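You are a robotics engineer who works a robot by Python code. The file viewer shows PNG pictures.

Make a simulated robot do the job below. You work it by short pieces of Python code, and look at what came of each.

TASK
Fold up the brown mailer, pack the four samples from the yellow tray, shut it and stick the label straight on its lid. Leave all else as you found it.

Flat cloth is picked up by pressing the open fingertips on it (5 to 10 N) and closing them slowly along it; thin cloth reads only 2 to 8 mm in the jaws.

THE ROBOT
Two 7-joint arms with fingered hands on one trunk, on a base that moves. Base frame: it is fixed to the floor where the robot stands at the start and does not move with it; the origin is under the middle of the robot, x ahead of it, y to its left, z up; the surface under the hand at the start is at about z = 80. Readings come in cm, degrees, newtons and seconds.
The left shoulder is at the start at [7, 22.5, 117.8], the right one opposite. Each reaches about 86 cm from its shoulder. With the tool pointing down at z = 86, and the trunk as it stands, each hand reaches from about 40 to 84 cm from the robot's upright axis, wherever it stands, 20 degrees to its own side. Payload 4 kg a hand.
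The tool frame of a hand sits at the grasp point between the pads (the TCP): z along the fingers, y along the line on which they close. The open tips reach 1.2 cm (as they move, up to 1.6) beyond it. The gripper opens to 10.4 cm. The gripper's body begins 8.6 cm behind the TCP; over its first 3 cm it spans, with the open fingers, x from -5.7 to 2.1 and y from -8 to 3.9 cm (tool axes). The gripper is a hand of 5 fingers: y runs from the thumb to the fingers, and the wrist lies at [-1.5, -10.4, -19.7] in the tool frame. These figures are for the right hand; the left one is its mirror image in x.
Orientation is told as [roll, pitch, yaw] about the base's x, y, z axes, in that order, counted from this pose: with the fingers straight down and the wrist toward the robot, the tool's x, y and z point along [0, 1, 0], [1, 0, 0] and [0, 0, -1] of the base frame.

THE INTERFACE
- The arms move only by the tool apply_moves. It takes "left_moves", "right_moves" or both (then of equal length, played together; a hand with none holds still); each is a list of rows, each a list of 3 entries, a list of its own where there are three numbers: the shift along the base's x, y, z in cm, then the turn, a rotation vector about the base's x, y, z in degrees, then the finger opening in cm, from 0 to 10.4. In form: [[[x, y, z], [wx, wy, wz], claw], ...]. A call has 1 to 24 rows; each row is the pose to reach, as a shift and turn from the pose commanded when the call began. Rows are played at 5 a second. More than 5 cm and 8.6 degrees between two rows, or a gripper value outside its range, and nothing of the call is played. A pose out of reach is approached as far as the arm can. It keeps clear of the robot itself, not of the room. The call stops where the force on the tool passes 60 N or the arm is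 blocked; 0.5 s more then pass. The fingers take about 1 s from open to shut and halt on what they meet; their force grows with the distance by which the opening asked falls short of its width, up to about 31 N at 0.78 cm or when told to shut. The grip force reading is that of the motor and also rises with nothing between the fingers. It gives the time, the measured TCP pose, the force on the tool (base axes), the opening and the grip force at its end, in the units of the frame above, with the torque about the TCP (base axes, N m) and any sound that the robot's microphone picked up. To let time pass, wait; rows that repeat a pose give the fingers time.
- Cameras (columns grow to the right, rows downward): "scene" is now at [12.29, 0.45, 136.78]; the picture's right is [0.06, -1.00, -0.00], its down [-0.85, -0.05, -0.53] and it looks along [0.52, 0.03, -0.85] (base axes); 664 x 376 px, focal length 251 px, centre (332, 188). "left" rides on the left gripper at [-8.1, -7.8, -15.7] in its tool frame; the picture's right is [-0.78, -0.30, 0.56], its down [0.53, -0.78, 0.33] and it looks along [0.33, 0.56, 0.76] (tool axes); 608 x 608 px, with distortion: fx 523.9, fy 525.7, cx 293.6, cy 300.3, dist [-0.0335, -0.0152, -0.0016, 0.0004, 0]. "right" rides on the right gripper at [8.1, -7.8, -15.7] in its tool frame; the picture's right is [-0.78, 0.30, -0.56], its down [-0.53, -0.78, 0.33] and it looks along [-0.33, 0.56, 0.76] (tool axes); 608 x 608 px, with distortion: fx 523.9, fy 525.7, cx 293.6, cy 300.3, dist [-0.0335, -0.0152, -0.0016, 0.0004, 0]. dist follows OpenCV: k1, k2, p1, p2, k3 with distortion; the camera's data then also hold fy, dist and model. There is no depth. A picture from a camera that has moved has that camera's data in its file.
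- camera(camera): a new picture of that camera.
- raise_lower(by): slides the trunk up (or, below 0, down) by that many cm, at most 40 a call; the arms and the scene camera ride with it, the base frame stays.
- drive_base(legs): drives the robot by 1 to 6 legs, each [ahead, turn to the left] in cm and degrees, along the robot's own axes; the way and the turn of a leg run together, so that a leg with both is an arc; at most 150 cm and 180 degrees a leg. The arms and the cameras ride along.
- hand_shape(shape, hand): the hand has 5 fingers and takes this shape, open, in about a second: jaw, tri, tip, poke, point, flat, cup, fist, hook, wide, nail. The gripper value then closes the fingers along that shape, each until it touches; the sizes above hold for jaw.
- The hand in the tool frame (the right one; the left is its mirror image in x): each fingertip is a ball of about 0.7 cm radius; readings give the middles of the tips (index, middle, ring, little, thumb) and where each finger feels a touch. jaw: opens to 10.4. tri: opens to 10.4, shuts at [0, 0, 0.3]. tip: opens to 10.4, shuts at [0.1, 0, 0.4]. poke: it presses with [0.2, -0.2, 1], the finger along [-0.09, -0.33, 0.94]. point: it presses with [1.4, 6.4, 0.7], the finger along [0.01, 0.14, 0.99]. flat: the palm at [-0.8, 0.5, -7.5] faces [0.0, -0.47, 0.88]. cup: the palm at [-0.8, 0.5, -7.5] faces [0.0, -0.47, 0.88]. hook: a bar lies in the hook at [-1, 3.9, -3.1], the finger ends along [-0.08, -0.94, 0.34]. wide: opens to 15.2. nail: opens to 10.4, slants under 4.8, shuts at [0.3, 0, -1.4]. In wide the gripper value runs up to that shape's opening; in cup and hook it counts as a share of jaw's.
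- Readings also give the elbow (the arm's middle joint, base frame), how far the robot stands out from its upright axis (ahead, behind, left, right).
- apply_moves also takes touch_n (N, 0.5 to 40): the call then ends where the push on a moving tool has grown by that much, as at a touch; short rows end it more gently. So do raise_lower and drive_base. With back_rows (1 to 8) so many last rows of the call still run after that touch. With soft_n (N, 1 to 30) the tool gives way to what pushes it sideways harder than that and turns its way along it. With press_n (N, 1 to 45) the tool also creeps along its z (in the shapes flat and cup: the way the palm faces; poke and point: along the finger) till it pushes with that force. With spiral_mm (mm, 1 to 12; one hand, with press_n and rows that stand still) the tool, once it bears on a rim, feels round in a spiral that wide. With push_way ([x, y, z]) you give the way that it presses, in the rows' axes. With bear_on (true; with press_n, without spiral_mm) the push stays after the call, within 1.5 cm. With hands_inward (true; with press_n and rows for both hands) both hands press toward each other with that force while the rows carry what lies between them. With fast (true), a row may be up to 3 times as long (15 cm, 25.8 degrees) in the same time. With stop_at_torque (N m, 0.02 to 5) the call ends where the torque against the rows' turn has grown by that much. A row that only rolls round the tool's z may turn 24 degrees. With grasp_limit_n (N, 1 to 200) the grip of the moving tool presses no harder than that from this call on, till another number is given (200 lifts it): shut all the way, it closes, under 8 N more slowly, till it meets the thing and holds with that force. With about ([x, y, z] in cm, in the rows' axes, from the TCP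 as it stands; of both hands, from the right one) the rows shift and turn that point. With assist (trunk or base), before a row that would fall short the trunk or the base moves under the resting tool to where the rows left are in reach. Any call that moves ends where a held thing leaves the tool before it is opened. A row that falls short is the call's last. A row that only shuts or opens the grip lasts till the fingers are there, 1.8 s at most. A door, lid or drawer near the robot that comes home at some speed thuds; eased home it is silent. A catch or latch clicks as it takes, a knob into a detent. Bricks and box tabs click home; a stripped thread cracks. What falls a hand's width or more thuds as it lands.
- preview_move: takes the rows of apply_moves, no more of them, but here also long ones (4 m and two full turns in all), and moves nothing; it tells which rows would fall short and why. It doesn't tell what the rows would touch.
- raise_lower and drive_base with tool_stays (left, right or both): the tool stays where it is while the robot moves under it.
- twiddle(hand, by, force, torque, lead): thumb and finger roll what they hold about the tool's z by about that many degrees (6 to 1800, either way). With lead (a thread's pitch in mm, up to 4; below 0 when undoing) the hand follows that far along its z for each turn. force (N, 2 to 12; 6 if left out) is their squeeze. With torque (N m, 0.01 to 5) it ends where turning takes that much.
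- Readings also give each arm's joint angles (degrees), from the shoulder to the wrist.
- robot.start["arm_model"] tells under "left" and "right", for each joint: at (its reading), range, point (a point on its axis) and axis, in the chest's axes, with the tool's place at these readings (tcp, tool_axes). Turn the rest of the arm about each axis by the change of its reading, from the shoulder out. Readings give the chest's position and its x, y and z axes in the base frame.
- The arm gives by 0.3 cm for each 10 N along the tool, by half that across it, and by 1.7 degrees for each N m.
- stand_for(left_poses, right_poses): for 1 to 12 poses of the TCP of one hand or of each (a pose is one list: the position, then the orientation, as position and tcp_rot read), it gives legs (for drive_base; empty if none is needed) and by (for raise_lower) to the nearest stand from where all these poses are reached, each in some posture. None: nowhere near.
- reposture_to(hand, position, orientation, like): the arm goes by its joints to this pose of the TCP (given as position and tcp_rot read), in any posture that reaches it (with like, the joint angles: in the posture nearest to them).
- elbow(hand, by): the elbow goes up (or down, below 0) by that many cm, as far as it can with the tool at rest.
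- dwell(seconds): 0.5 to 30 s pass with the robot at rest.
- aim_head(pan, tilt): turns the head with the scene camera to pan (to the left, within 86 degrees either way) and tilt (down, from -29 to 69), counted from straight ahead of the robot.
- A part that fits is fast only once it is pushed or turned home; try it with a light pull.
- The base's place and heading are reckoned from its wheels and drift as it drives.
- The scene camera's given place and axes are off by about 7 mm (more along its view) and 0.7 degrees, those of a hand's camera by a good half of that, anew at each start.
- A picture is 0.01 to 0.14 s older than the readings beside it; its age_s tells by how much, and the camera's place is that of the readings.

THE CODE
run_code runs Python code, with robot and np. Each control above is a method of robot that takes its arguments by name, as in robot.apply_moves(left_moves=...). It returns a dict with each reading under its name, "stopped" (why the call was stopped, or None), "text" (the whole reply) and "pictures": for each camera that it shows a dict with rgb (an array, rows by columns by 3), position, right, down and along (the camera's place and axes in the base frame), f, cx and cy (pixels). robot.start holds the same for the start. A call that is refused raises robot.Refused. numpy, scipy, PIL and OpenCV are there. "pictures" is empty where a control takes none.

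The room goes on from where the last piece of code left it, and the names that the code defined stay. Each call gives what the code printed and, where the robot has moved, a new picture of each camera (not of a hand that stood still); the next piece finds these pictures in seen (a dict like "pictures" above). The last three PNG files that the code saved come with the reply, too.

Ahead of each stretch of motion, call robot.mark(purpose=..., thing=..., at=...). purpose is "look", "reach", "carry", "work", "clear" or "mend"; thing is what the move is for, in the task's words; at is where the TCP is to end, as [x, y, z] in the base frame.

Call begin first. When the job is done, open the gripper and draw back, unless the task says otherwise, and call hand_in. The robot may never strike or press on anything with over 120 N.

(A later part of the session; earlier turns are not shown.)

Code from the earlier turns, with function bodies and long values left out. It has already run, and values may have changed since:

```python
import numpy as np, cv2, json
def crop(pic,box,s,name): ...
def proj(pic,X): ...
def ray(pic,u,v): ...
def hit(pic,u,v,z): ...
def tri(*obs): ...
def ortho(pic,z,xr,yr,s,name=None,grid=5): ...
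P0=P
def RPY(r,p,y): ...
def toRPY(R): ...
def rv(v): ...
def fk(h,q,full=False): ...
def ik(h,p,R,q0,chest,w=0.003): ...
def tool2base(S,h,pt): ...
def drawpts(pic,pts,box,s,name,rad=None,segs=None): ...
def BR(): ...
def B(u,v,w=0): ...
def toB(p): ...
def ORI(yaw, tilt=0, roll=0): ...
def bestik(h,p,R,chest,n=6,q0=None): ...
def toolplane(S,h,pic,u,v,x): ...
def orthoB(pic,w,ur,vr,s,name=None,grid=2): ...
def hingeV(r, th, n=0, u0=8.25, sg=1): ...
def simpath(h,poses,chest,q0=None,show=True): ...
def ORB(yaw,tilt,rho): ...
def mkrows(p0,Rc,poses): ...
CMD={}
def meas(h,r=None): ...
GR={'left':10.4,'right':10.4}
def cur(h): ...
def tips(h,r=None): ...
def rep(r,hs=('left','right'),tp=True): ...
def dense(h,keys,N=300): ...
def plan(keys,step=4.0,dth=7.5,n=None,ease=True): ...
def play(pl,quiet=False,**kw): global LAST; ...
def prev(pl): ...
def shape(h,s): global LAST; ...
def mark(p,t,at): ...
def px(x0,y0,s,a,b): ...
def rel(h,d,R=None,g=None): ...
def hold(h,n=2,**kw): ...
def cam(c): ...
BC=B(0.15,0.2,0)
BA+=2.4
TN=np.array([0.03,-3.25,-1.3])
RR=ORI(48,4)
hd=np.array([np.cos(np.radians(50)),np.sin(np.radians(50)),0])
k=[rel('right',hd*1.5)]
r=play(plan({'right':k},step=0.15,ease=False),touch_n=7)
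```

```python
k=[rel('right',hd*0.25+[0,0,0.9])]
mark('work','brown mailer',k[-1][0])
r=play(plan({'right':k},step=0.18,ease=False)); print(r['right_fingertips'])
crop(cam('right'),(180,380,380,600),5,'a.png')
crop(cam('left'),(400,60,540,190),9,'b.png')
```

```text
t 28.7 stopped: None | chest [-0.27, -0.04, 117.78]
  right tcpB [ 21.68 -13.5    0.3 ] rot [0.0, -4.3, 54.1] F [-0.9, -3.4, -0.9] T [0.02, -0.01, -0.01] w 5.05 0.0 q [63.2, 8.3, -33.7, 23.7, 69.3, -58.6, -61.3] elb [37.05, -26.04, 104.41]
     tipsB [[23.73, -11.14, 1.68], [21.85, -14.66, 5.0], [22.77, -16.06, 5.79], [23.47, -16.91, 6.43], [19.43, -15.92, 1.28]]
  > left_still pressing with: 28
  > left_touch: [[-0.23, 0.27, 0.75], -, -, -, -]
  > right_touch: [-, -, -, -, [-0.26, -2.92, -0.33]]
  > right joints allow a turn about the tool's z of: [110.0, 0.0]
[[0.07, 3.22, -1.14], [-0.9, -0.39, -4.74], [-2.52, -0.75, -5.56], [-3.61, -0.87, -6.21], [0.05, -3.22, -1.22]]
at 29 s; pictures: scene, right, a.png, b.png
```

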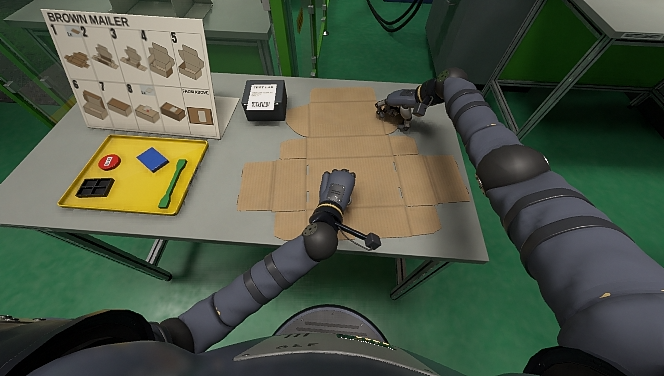

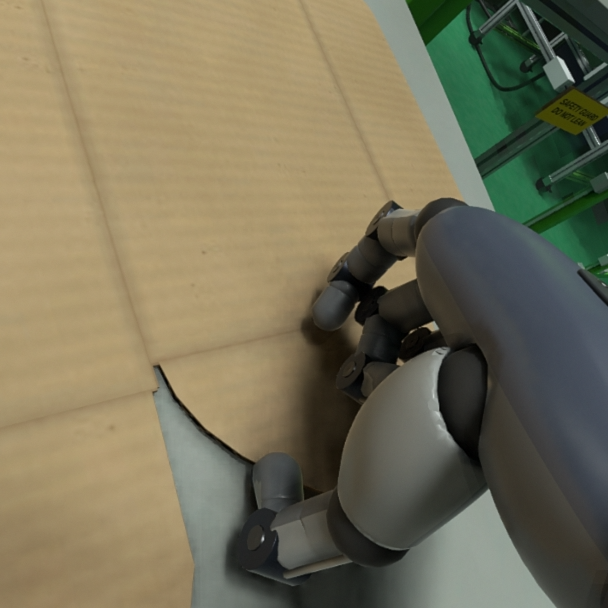

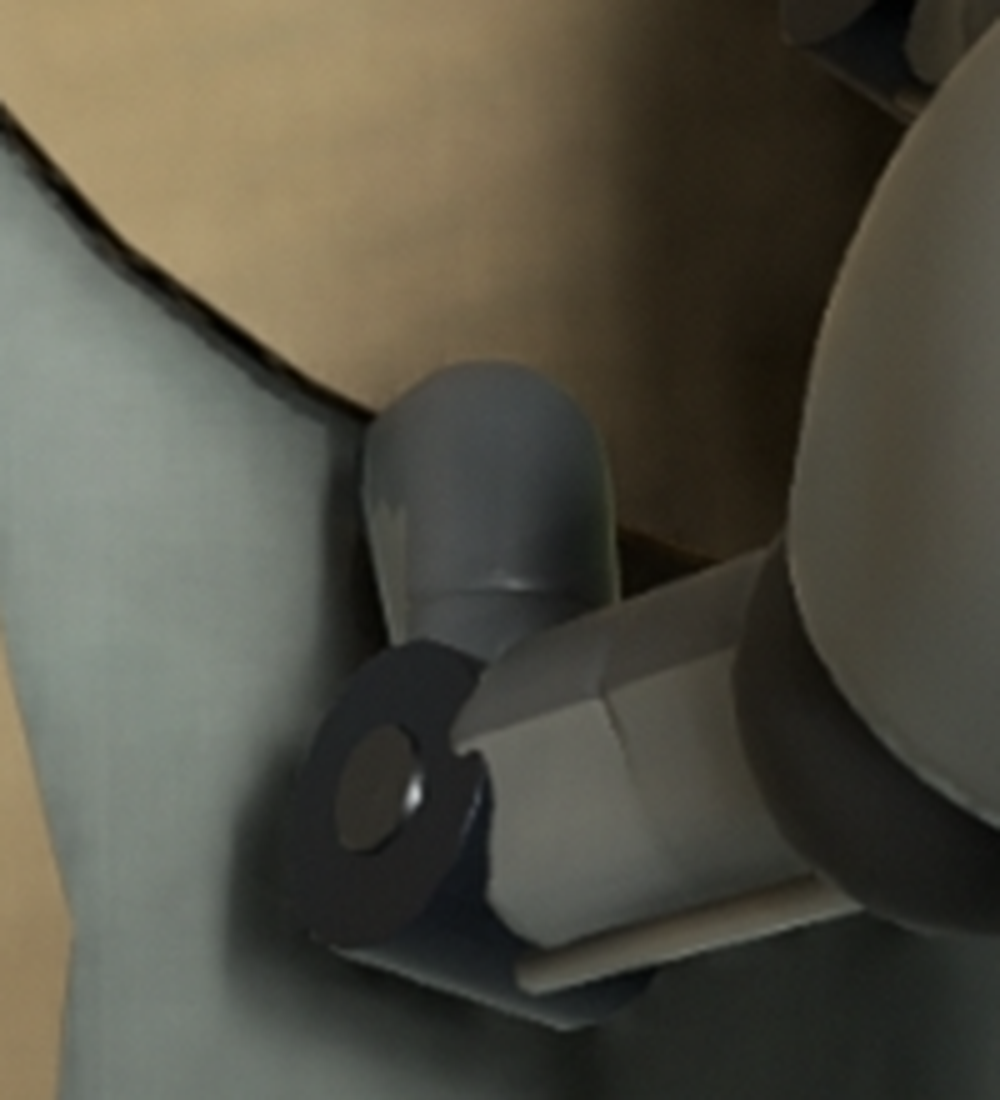

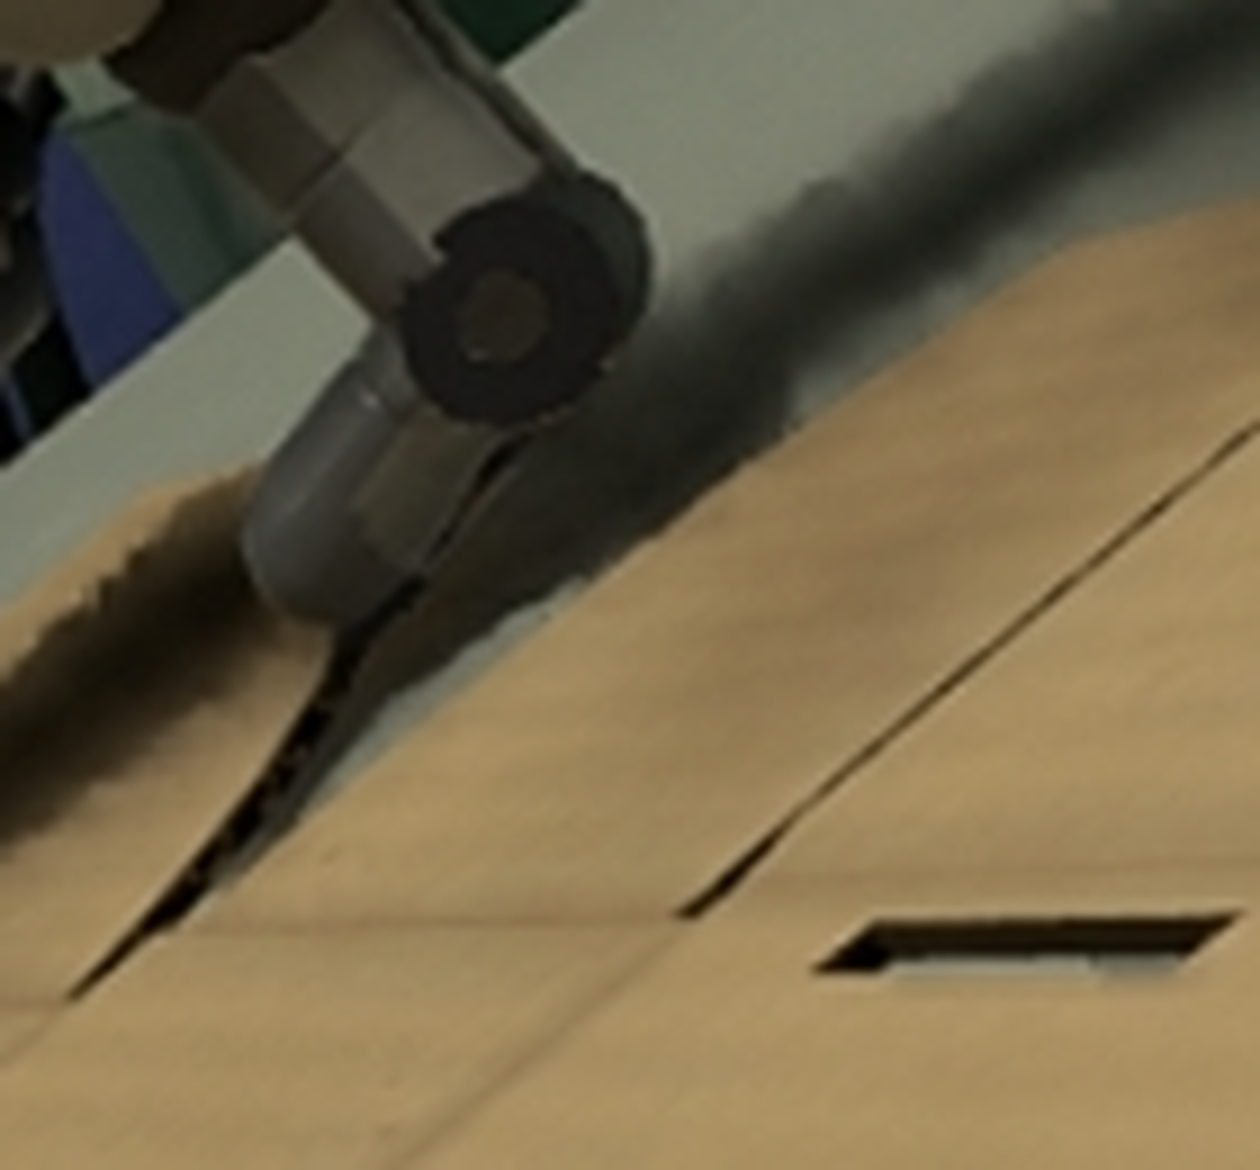

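```python
d=4.6; f0=np.radians(5)
k=[rel('right',[0.15*min(1,f/20),(d+0.1)*(np.cos(f0)-np.cos(np.radians(f))),d*(np.sin(np.radians(f))-np.sin(f0))]) for f in (12,20,30,40,50)]
mark('work','brown mailer',k[-1][0])
r=play(plan({'right':k},step=0.35,ease=False),touch_n=12); print(r['right_fingertips'])
crop(cam('left'),(330,0,608,210),5,'b.png')
```

```text
t 31.4 stopped: None | chest [-0.25, 0.0, 117.78]
  right tcpB [ 21.75 -11.51   3.63] rot [0.0, -4.3, 54.1] F [1.1, -0.7, 0.4] T [0.02, -0.02, 0.02] w 5.0 0.0 q [62.3, 9.8, -35.1, 33.6, 66.6, -61.6, -52.4] elb [36.76, -26.85, 103.95]
     tipsB [[23.79, -9.14, 5.01], [21.92, -12.67, 8.33], [22.84, -14.06, 9.12], [23.53, -14.92, 9.76], [19.5, -13.93, 4.61]]
  > left_still pressing with: 28
  > left_touch: [[-0.2, 0.26, 0.69], -, -, -, -]
  > right joints allow a turn about the tool's z of: [120.0, 0.0]
[[0.07, 3.22, -1.14], [-0.9, -0.39, -4.74], [-2.52, -0.75, -5.56], [-3.61, -0.87, -6.21], [0.05, -3.22, -1.22]]
at 31 s; pictures: scene, right, b.png
```

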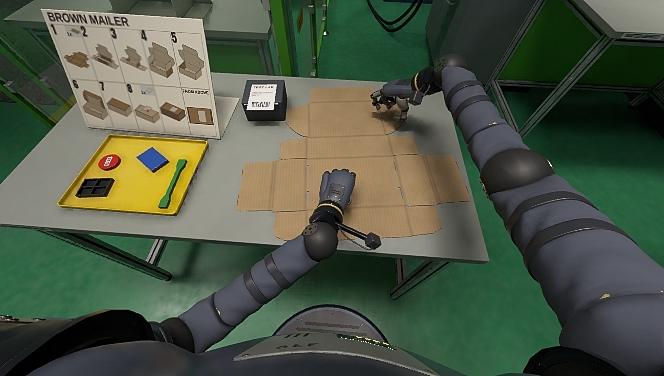

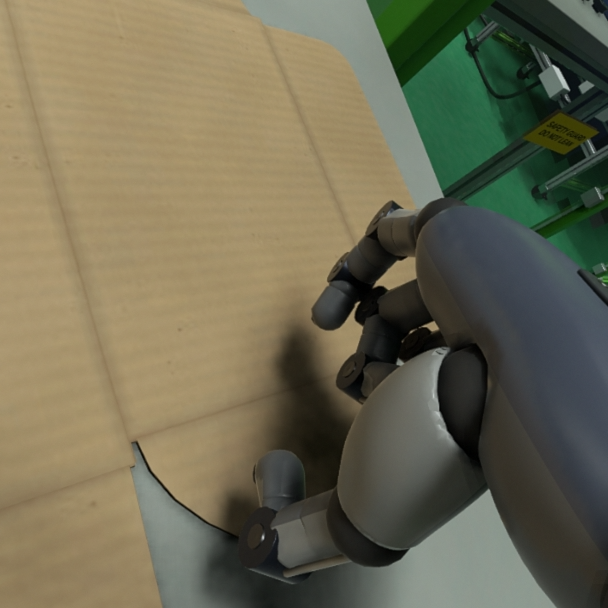

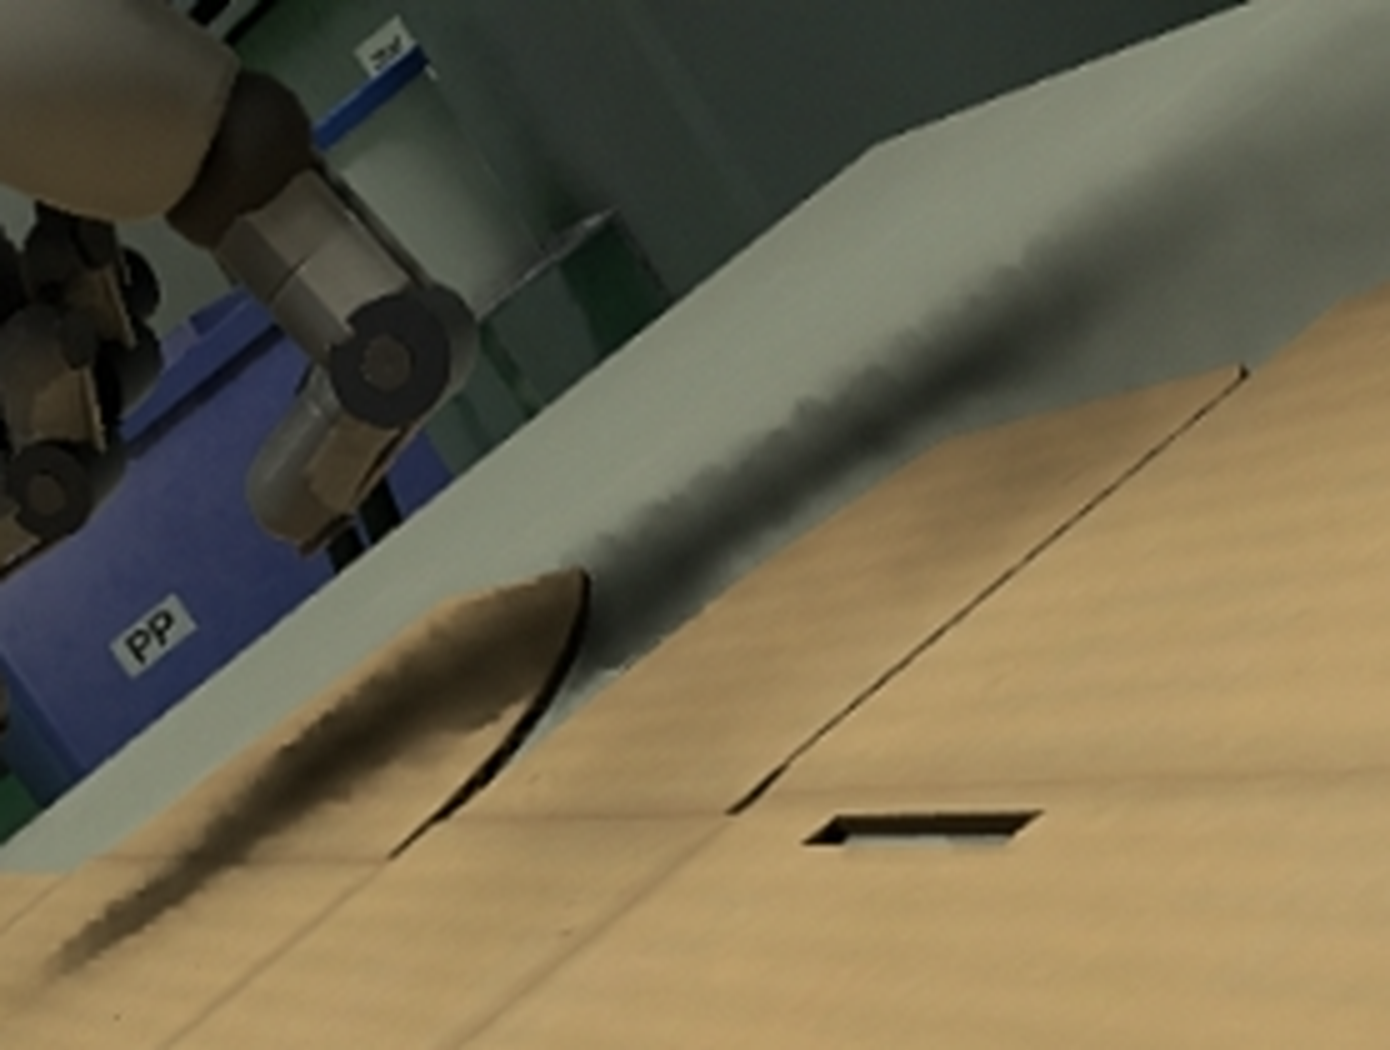

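```python
orthoB(seen['right'],0.24,(10,34),(-22,2),30,'a.png',1);
o=ortho(P0['right'],80,(30,70),(-40,-26),20,'b.png',1)
sv=(BC.copy(),BA)
BC=np.array([44.7,-7.8,80.0]); BA=-2
def THJ(g): return np.array([0,-(0.68+g/2),0.25])
def kp(pt,R,off,g=None): return (pt-R@np.array(off,float),R,g)
for yaw,tilt in [(-45,62),(-60,62),(-35,55)]:
    R=ORI(yaw,tilt); print('L',yaw,tilt)
    prev(plan({'left':[kp(B(-10,6,8),ORI(yaw/2,45),THJ(4),4),kp(B(-19,4,-1),R,THJ(4),4),kp(B(-15.2,1,-1),R,THJ(4),4),kp(B(-14.5,1,10),R,THJ(1),1)]}))
for yaw,tilt in [(40,55),(55,55),(30,45)]:
    R=ORI(yaw,tilt); print('R',yaw,tilt)
    prev(plan({'right':[kp(B(-10,-20,12),ORI(yaw,45),THJ(6),6),kp(B(-19,-9,-1),R,THJ(6),6),kp(B(-15.2,-7,-1),R,THJ(6),6),kp(B(-9,-7,7),ORI(yaw,35),THJ(6),6),kp(B(-3,-7,5.5),ORI(yaw,20),THJ(6),6)]}))
BC,BA=sv
```

```text
L -45 62
13 rows; every row is in reach
L -60 62
14 rows; every row is in reach
L -35 55
13 rows; every row is in reach
R 40 55
23 rows; every row is in reach
R 55 55
23 rows; every row is in reach
R 30 45
23 rows; every row is in reach
at 31 s; pictures: scene, a.png, b.png
```

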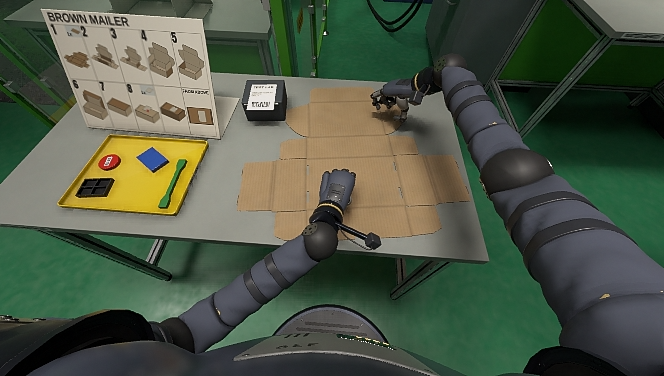

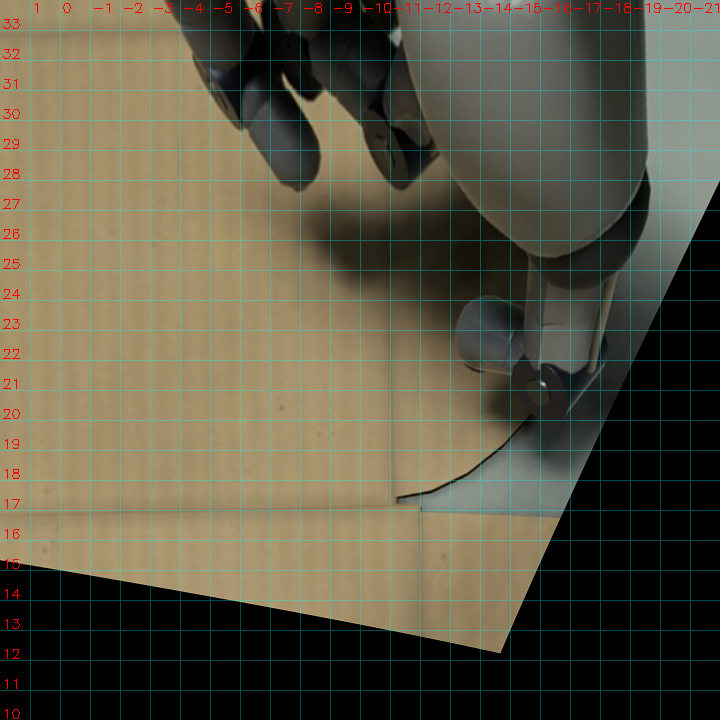

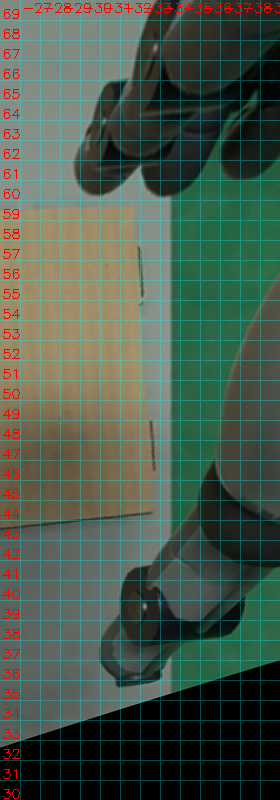

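```python
BC=B(0.35,0,0); BA+=1.0
mark('reach','brown mailer',cur('right')[0])
shape('right','flat'); r=robot.dwell(seconds=0.5); LAST=r; print(r['right_fingertips']); rep(r,('right',))
```

```text
right flat [[1.07, 9.26, -2.09], [-1.0, 10.32, -1.63], [-3.25, 8.92, -1.49], [-5.36, 6.84, -2.93], [4.99, 5.12, -4.63]] 9.59
[[1.21, 9.63, -2.45], [-1.04, 10.6, -1.94], [-3.25, 9.69, -2.42], [-5.53, 7.47, -3.68], [4.12, 5.7, -4.83]]
t 32.8 stopped: None | chest [-0.24, 0.0, 117.78]
  right tcpB [ 21.2  -11.9    3.62] rot [0.0, -4.3, 54.1] F [-0.2, -0.9, 0.6] T [0.01, 0.02, 0.01] w 9.59 0.0 q [62.3, 9.8, -35.1, 33.6, 66.6, -61.6, -52.4] elb [36.52, -26.77, 104.15]
     tipsB [[26.75, -4.2, 6.79], [29.08, -5.0, 6.35], [30.05, -7.2, 6.76], [30.14, -10.44, 7.85], [21.83, -5.2, 8.86]]
  > left_mean force: [0.71, 1.19, 28.35]
  > left_still pressing with: 28
  > left_touch: [[-0.22, 0.14, 0.67], -, -, -, -]
  > right_mean force: [-0.2, -0.2, 0.3]
at 33 s; pictures: scene, right
```

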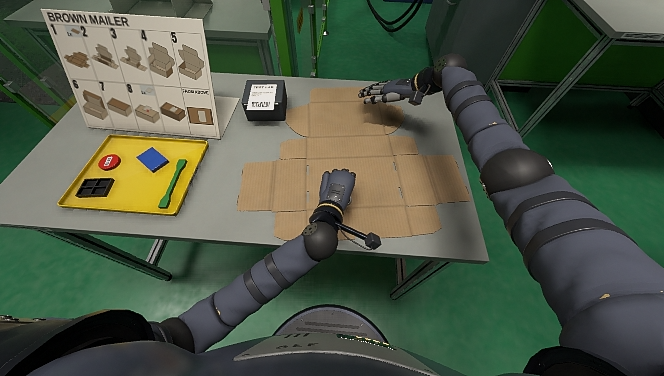

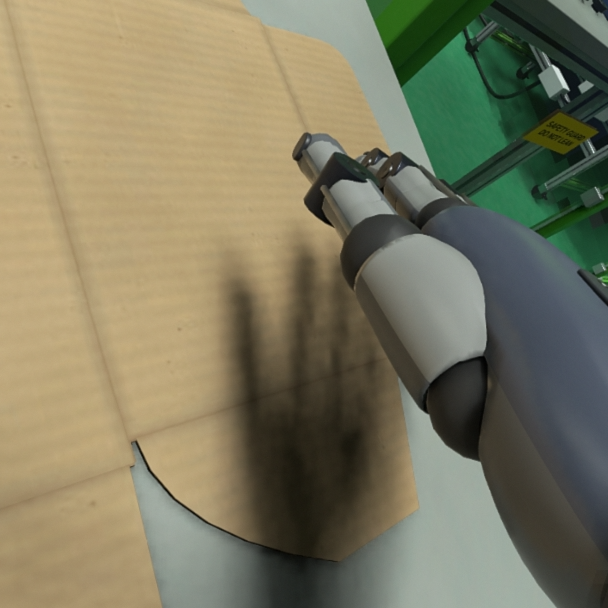

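```python
FM=np.array([-1.04,10.6,-1.94])
p,Rc=cur('right'); tipnow=toB(p+Rc@FM)
k=[kp(B(27,-6,1.1),ORI(50,2),FM)]
mark('reach','brown mailer',k[0][0])
play(plan({'right':k},step=2.0),quiet=True)
newC=np.array([44.7,-7.8,80.0]); newA=-2.0
def carried(h,f):
    p,Rc=cur(h); dR=rv([0,0,(newA-BA)*f]); return (BC+(newC-BC)*f+dR@(p-BC),dR@Rc,GR[h])
fs=[0,0,0,0]+list((1-np.cos(np.linspace(0,np.pi,11)[1:]))/2)
pl={h:[carried(h,f) for f in fs] for h in ('left','right')}
prev(pl)
mark('carry','brown mailer',pl['left'][-1][0])
r=play(pl,press_n=8,push_way=[0,0,-1])
BC=newC.copy(); BA=newA
orthoB(cam('right'),0.24,(10,34),(-22,2),30,'a.png',1);
orthoB(cam('scene'),0.24,(-22,42),(-34,34),14,'b.png');
```

```text
14 rows; every row is in reach
t 37.3 stopped: None | chest [-0.07, 0.09, 117.81]
  left tcpB [-7.67 -2.04  0.85] rot [0.3, -35.3, -20.1] F [2.3, 1.9, 8.4] T [-0.04, -0.05, 0.06] w 0.02 0.1 q [0.3, 12.0, -55.0, 114.1, -42.8, -48.7, 51.2] elb [8.33, 27.63, 85.24]
     tipsB [[-7.33, -2.47, 0.66], [-10.01, 0.15, 4.49], [-9.89, 1.87, 4.98], [-9.74, 3.17, 5.49], [-10.24, -1.41, 3.99]]
  right tcpB [ 11.31 -20.03  -1.92] rot [-0.3, -3.8, 48.2] F [2.3, 2.6, 9.0] T [0.57, -0.65, 0.04] w 9.59 0.0 q [39.3, 28.4, -30.5, 67.9, 64.6, -61.2, -40.1] elb [27.09, -37.31, 96.04]
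     tipsB [[17.64, -12.91, 1.16], [19.98, -13.9, 0.94], [20.59, -16.15, 1.16], [20.37, -19.46, 2.28], [12.61, -13.48, 3.13]]
  > left_touch: [[-0.22, 0.11, 0.82], -, -, -, -]
  > right_touch: [-, [-1.1, 10.73, -1.68], -, -, -]
  > left joints allow a turn about the tool's z of: [120.0, -30.0]
  > right joints allow a turn about the tool's z of: [160.0, -50.0]
at 37 s; pictures: scene, right, left, a.png, b.png
```

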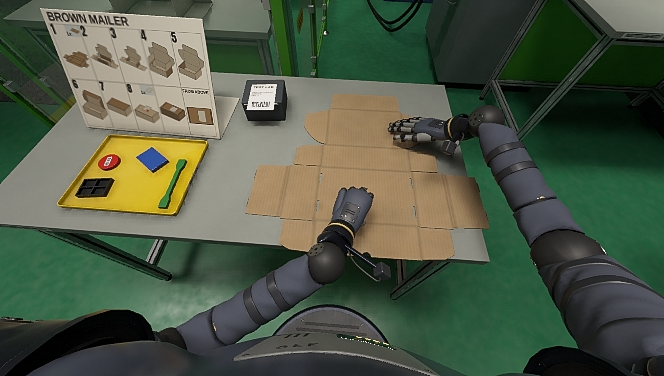

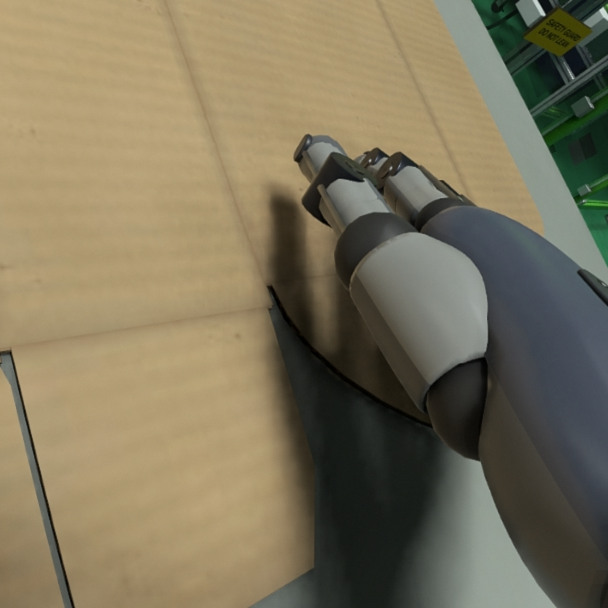

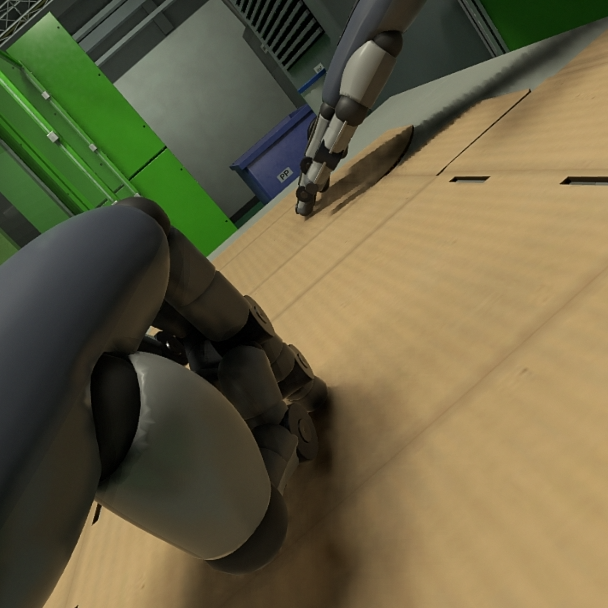

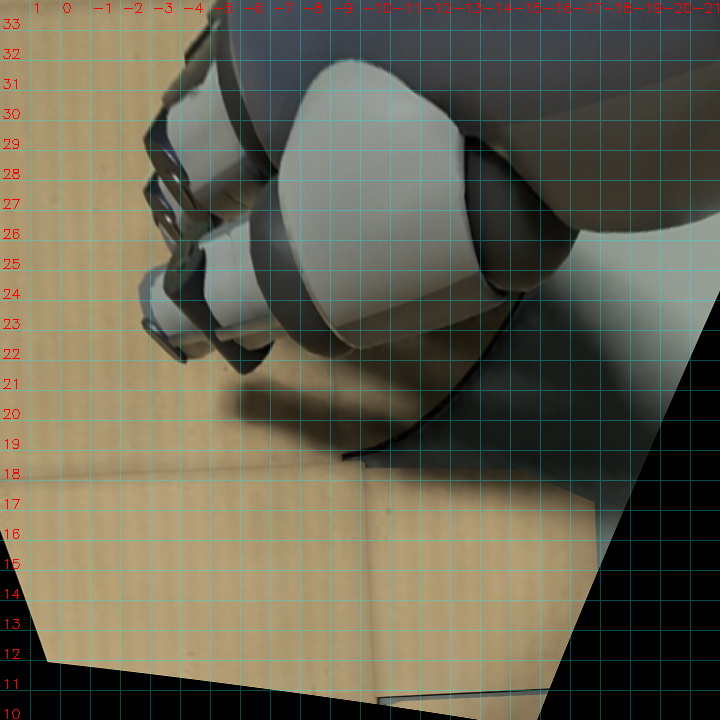

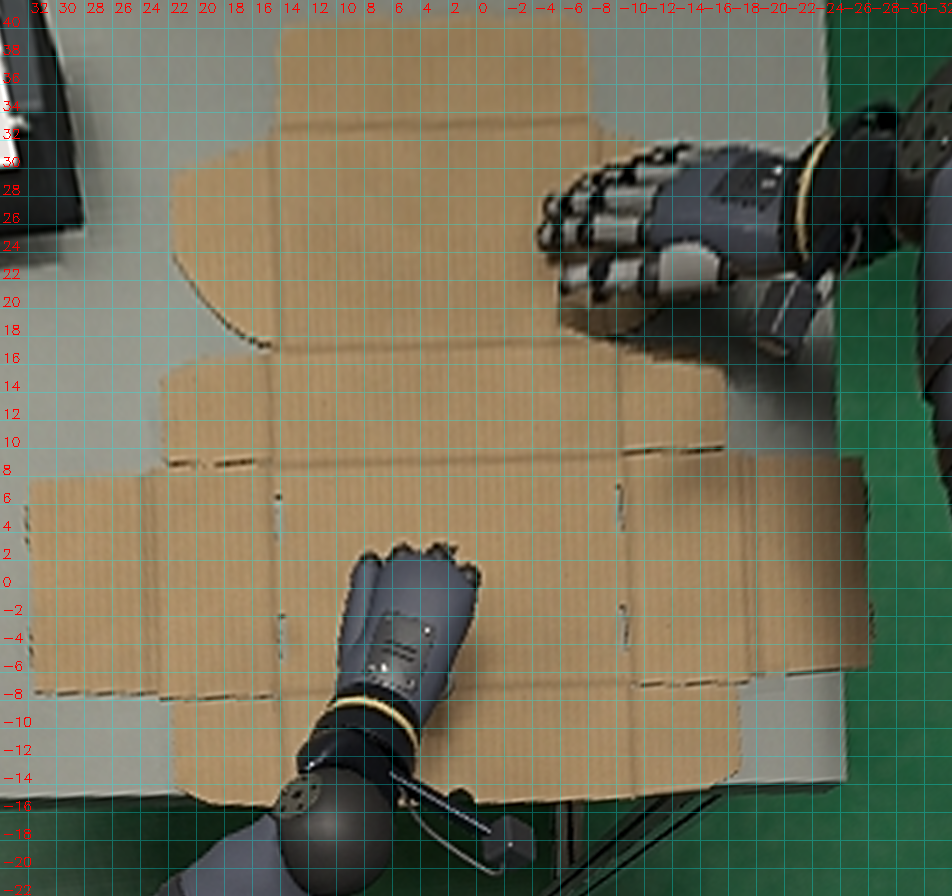

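```python
BC=B(1.6,1.4,0); BA+=2.5
newC=np.array([44.5,-7.5,80.0]); newA=-0.5
fs=list((1-np.cos(np.linspace(0,np.pi,7)[1:]))/2)
pl={h:[carried(h,f) for f in fs] for h in ('left','right')}
mark('carry','brown mailer',pl['left'][-1][0])
r=play(pl,press_n=9,push_way=[0,0,-1],quiet=True)
BC=newC.copy(); BA=newA; rep(r)
orthoB(cam('right'),0.24,(8,26),(-22,2),30,'a.png',1);
orthoB(cam('scene'),0.24,(-22,42),(-34,34),14,'b.png');
```

```text
t 38.9 stopped: None | chest [-0.06, 0.08, 117.81]
  left tcpB [-3.35  0.53  0.85] rot [-0.3, -35.4, -21.2] F [2.0, 1.3, 8.0] T [-0.01, -0.06, 0.03] w 0.02 0.1 q [-1.8, 11.6, -56.3, 115.0, -44.8, -48.3, 51.3] elb [7.01, 27.44, 85.0]
     tipsB [[-2.96, 0.12, 0.73], [-5.91, 2.49, 4.48], [-5.98, 4.21, 4.95], [-5.97, 5.52, 5.45], [-5.97, 0.9, 3.99]]
  right tcpB [ 17.66 -15.28  -2.01] rot [-0.3, -4.4, 46.8] F [1.6, 1.4, 9.2] T [0.62, -0.7, -0.05] w 9.59 0.0 q [34.8, 32.1, -28.9, 74.6, 64.9, -60.7, -37.4] elb [25.16, -39.1, 95.27]
     tipsB [[23.15, -7.53, 1.17], [25.46, -8.36, 0.63], [26.44, -10.43, 1.17], [26.57, -13.75, 2.26], [18.2, -8.66, 3.09]]
  > left_touch: [[-0.19, 0.22, 0.75], -, -, -, -]
  > right_touch: [-, [-1.1, 10.62, -1.51], -, -, -]
  > left joints allow a turn about the tool's z of: [200.0, -30.0]
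  > right joints allow a turn about the tool's z of: [180.0, -60.0]
at 39 s; pictures: scene, right, left, a.png, b.png
```

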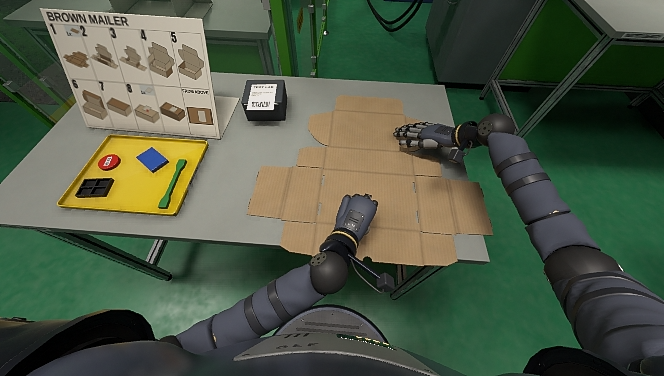

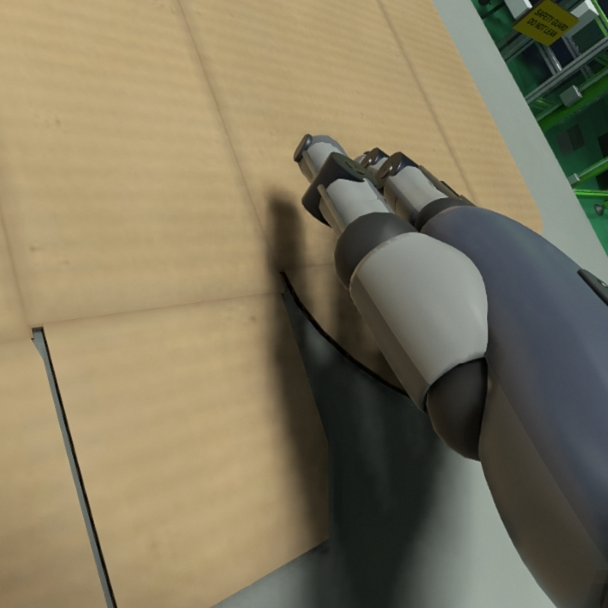

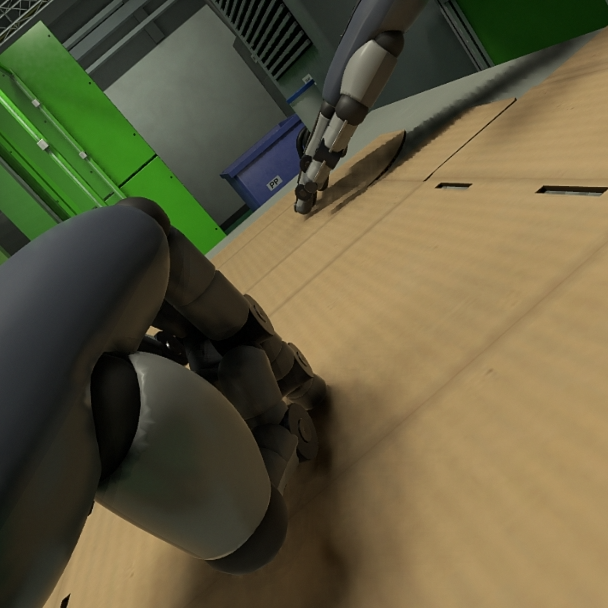

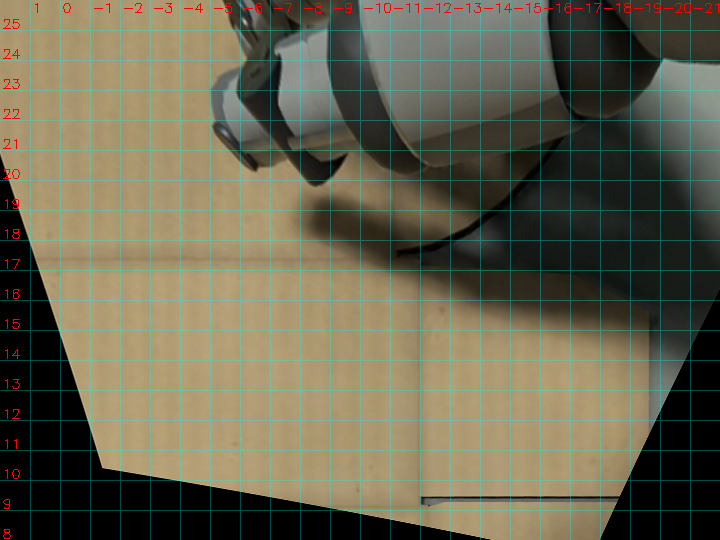

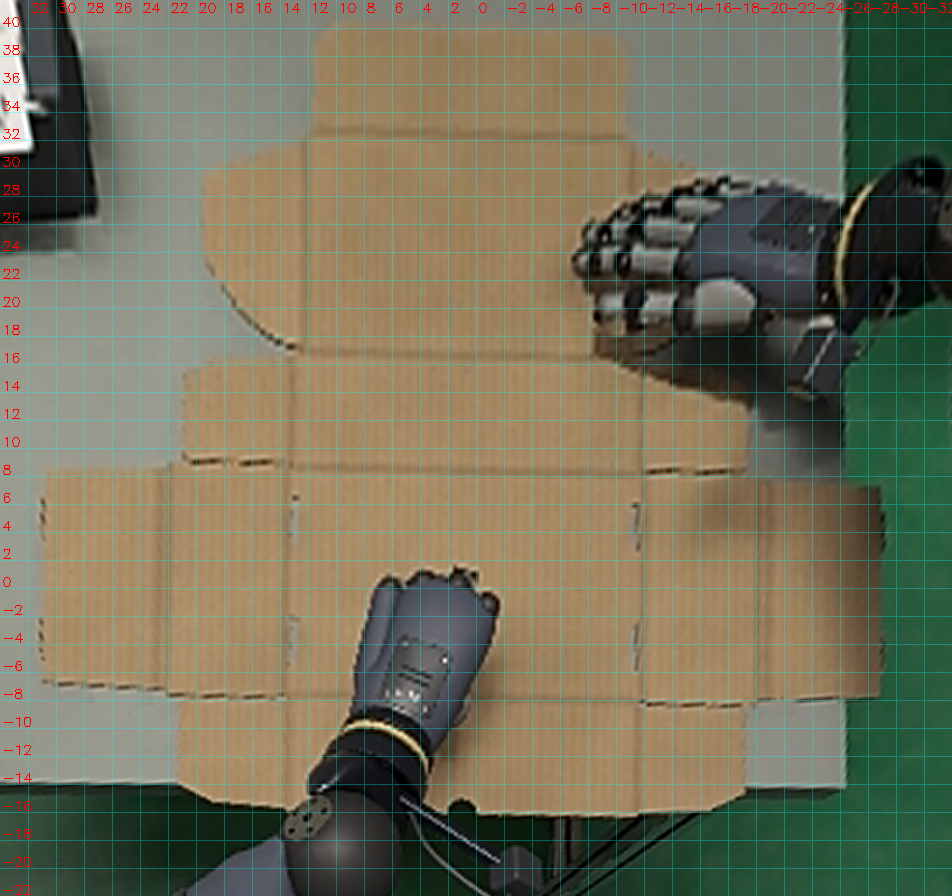

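```python
BC=B(0.9,0.25,0)
def FO(yaw,slope,roll=0): return ORI(yaw,28-slope,roll)
kR=[rel('right',[-0.3,-0.5,1.8]),kp(B(22.6,-19,3.0),FO(58,18),FM),kp(B(22.3,-22.0,1.3),FO(62,15),FM)]
kL=[rel('left',[-0.3,0.2,2.5]),(B(-17,6,6.5),ORI(-32,52),None)]
pl=plan({'left':kL,'right':kR},step=3.5); prev(pl)
mark('reach','brown mailer',kL[-1][0])
play(pl)
shape('left','jaw')
RLf=ORI(-42,74)
kL=[kp(B(-20,6.5,-1.6),RLf,THJ(4.5),4.5),kp(B(-15.6,3.3,-1.7),RLf,THJ(4.5),4.5)]
prev(plan({'left':kL+[kp(B(-14,3.3,15),RLf,THJ(0),0)]}))
```

```text
6 rows; every row is in reach
t 41.3 stopped: None | chest [-0.0, 0.01, 117.74]
  left tcpB [-17.16   5.84   5.95] rot [0.6, -51.7, -32.9] F [-0.8, -0.3, 1.7] T [-0.01, -0.04, 0.0] w 0.02 0.0 q [-25.4, 32.7, -54.7, 131.3, -89.4, -28.4, 85.3] elb [-4.21, 38.91, 91.16]
     tipsB [[-17.07, 5.49, 5.84], [-20.08, 8.69, 8.58], [-19.91, 10.45, 8.85], [-19.75, 11.8, 9.22], [-20.33, 7.09, 8.24]]
  right tcpB [ 16.51 -30.28  -3.61] rot [0.1, -11.8, 62.0] F [-1.2, 0.6, 4.9] T [0.44, -0.38, 0.17] w 0.02 0.1 q [44.7, 35.2, -20.1, 37.5, 88.7, -76.4, -89.0] elb [27.77, -40.99, 99.58]
     tipsB [[19.59, -21.74, 0.89], [22.04, -21.81, 0.82], [23.66, -23.79, 0.79], [24.45, -27.02, 1.51], [15.0, -24.4, 2.15]]
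  > right_touch: [[1.24, 9.56, -1.92], [-1.07, 10.72, -1.69], [-3.34, 9.71, -1.96], -, -]
  > left joints allow a turn about the tool's z of: [190.0, -70.0]
  > right joints allow a turn about the tool's z of: [200.0, -10.0]
left jaw [[-0.48, 5.14, 0.39], [1.22, 5.57, 0.38], [2.92, 4.85, 0.11], [4.39, 4.64, -1.43], [0.06, -5.46, 0.33]] 9.6
10 rows; every row is in reach
at 43 s; pictures: scene, right, left
```

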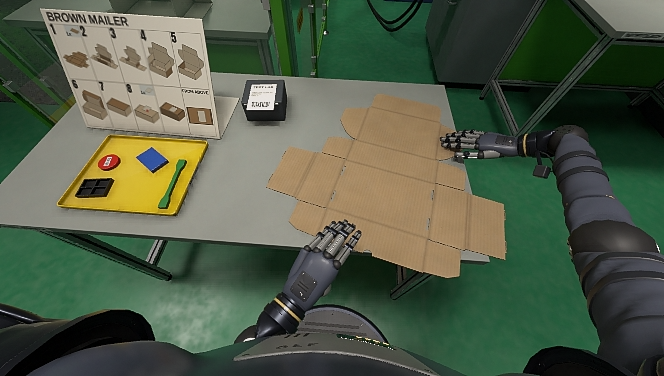

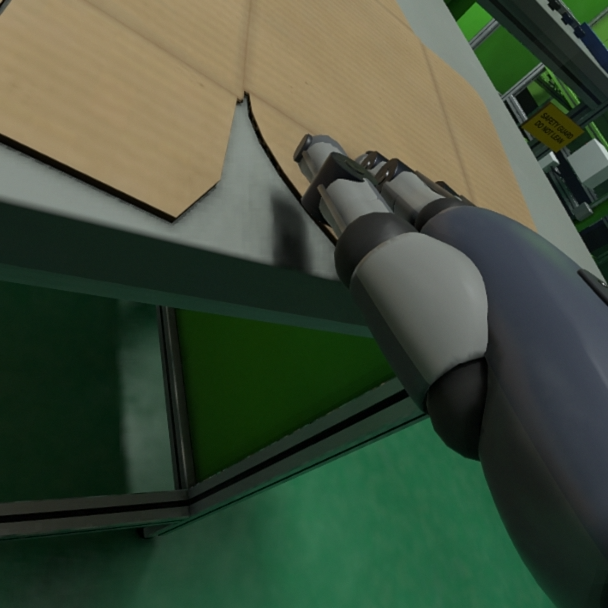

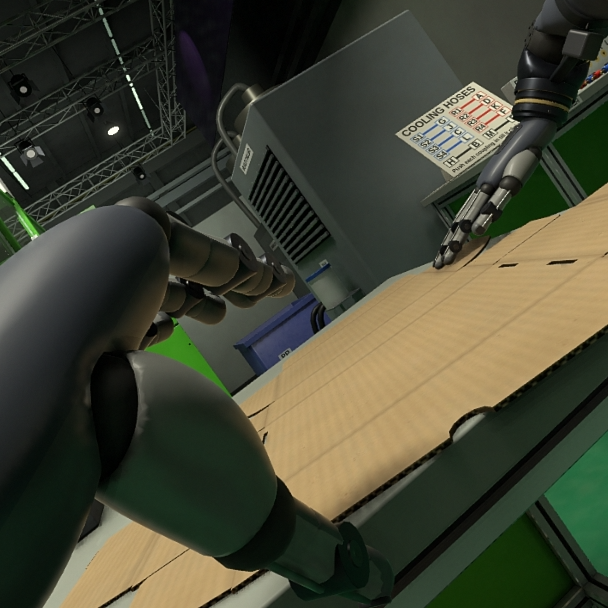

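```python
Pn=dict(seen)
ortho(Pn['scene'],80.24,(20,95),(-45,35),13,'a.png');
ortho(Pn['right'],80.24,(45,80),(-40,-10),28,'b.png',1);
ortho(Pn['left'],80.24,(22,50),(-25,10),28,'c.png',1);
```

```text
at 43 s; pictures: a.png, b.png, c.png
```

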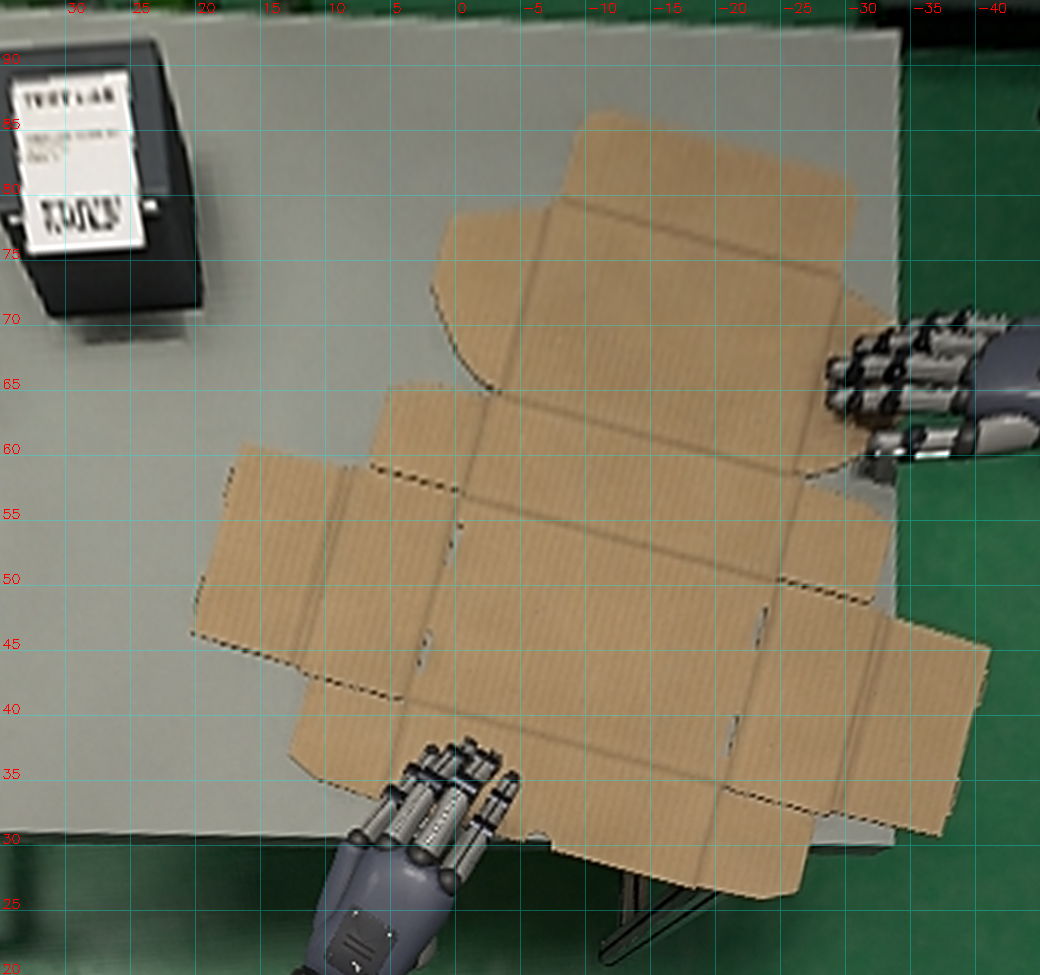

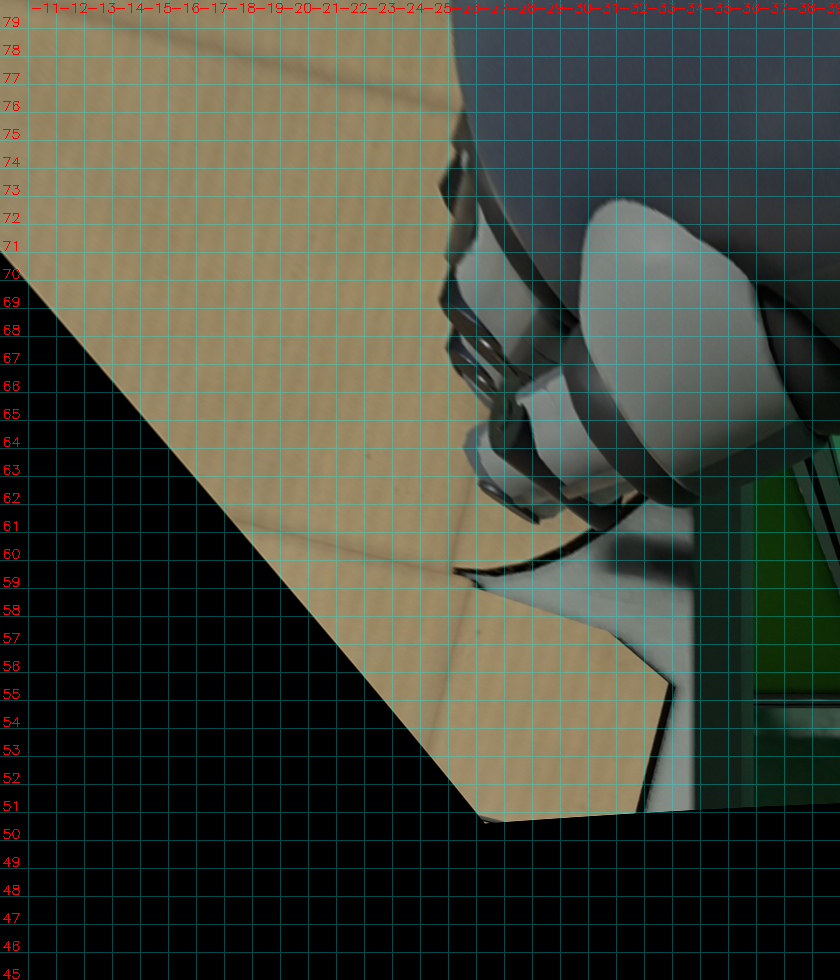

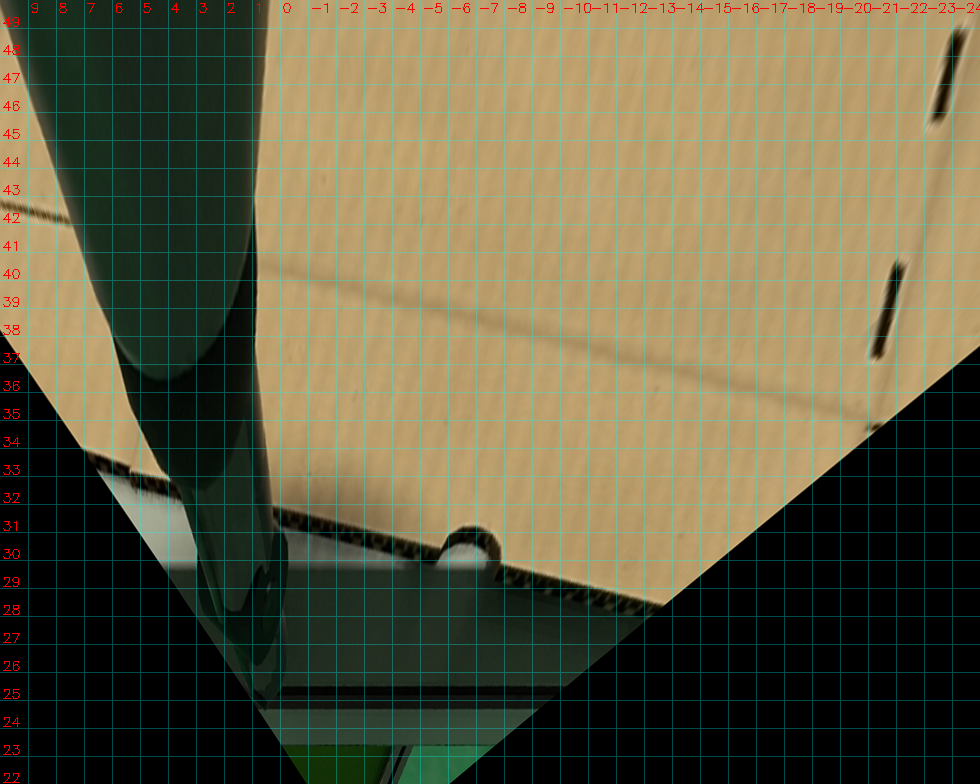

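```python
def cmdest(h,r=None):
    r=r or LAST; p,R=meas(h,r); F=np.array(r[h+'_ft_force'],float); T=np.array(r[h+'_ft_torque'],float)
    if np.linalg.norm(F)<1.8: return p,R
    z=R[:,2]; Fa=(F@z)*z
    return p-0.03*Fa-0.015*(F-Fa), rv(-1.7*T)@R
def cur(h): return CMD.get(h) or cmdest(h)
_play=play
def play(pl,quiet=False,**kw):
    r=_play(pl,quiet,**kw)
    for h in pl:
        if h in CMD and np.linalg.norm(r[h+'_ft_force'])<1.8 and np.linalg.norm(meas(h)[0]-CMD[h][0])>0.2: CMD.pop(h)
    return r
CMD.clear()
BC=np.array([46.2,-11.1,80.0]); BA=-14.0
p,Rc=cur('right'); print(p,meas('right')[0])
dd=np.array([-2.2,-3.8,0])
pl={'right':[(p+dd*f,Rc,GR['right']) for f in (0.1,0.3,0.55,0.8,0.95,1.0)]+[(p+dd+[0,0,z],Rc,GR['right']) for z in (0.9,1.8)]}
prev(pl)
mark('carry','brown mailer',pl['right'][-1][0])
r=play(pl)
shape('left','poke')
ortho(cam('scene'),80.24,(20,95),(-45,35),13,'a.png');
ortho(cam('right'),80.24,(45,80),(-45,-15),28,'b.png',1);
```

```text
[ 61.61278136 -37.63486889  76.50076234] [ 61.59 -37.62  76.67]
8 rows; every row is in reach
t 47.8 stopped: None | chest [-0.03, -0.03, 117.77]
  right tcpB [ 20.13 -26.6   -1.78] rot [0.4, -10.6, 61.8] F [-0.1, 0.4, 0.2] T [-0.07, 0.02, 0.01] w 0.03 0.0 q [41.7, 40.5, -17.9, 42.4, 89.7, -79.8, -87.3] elb [25.29, -43.19, 99.88]
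     tipsB [[21.26, -17.41, 2.47], [23.62, -17.22, 2.02], [25.54, -18.45, 2.41], [27.16, -21.49, 3.17], [17.36, -21.12, 3.91]]
  > right joints allow a turn about the tool's z of: [210.0, -10.0]
left poke [[-0.11, 0.87, 0.53], [0.96, -0.32, -4.54], [2.51, -0.76, -5.05], [3.83, -0.92, -5.39], [-1.14, 0.13, -3.83]] 0.0
at 50 s; pictures: scene, right, left, a.png, b.png
```

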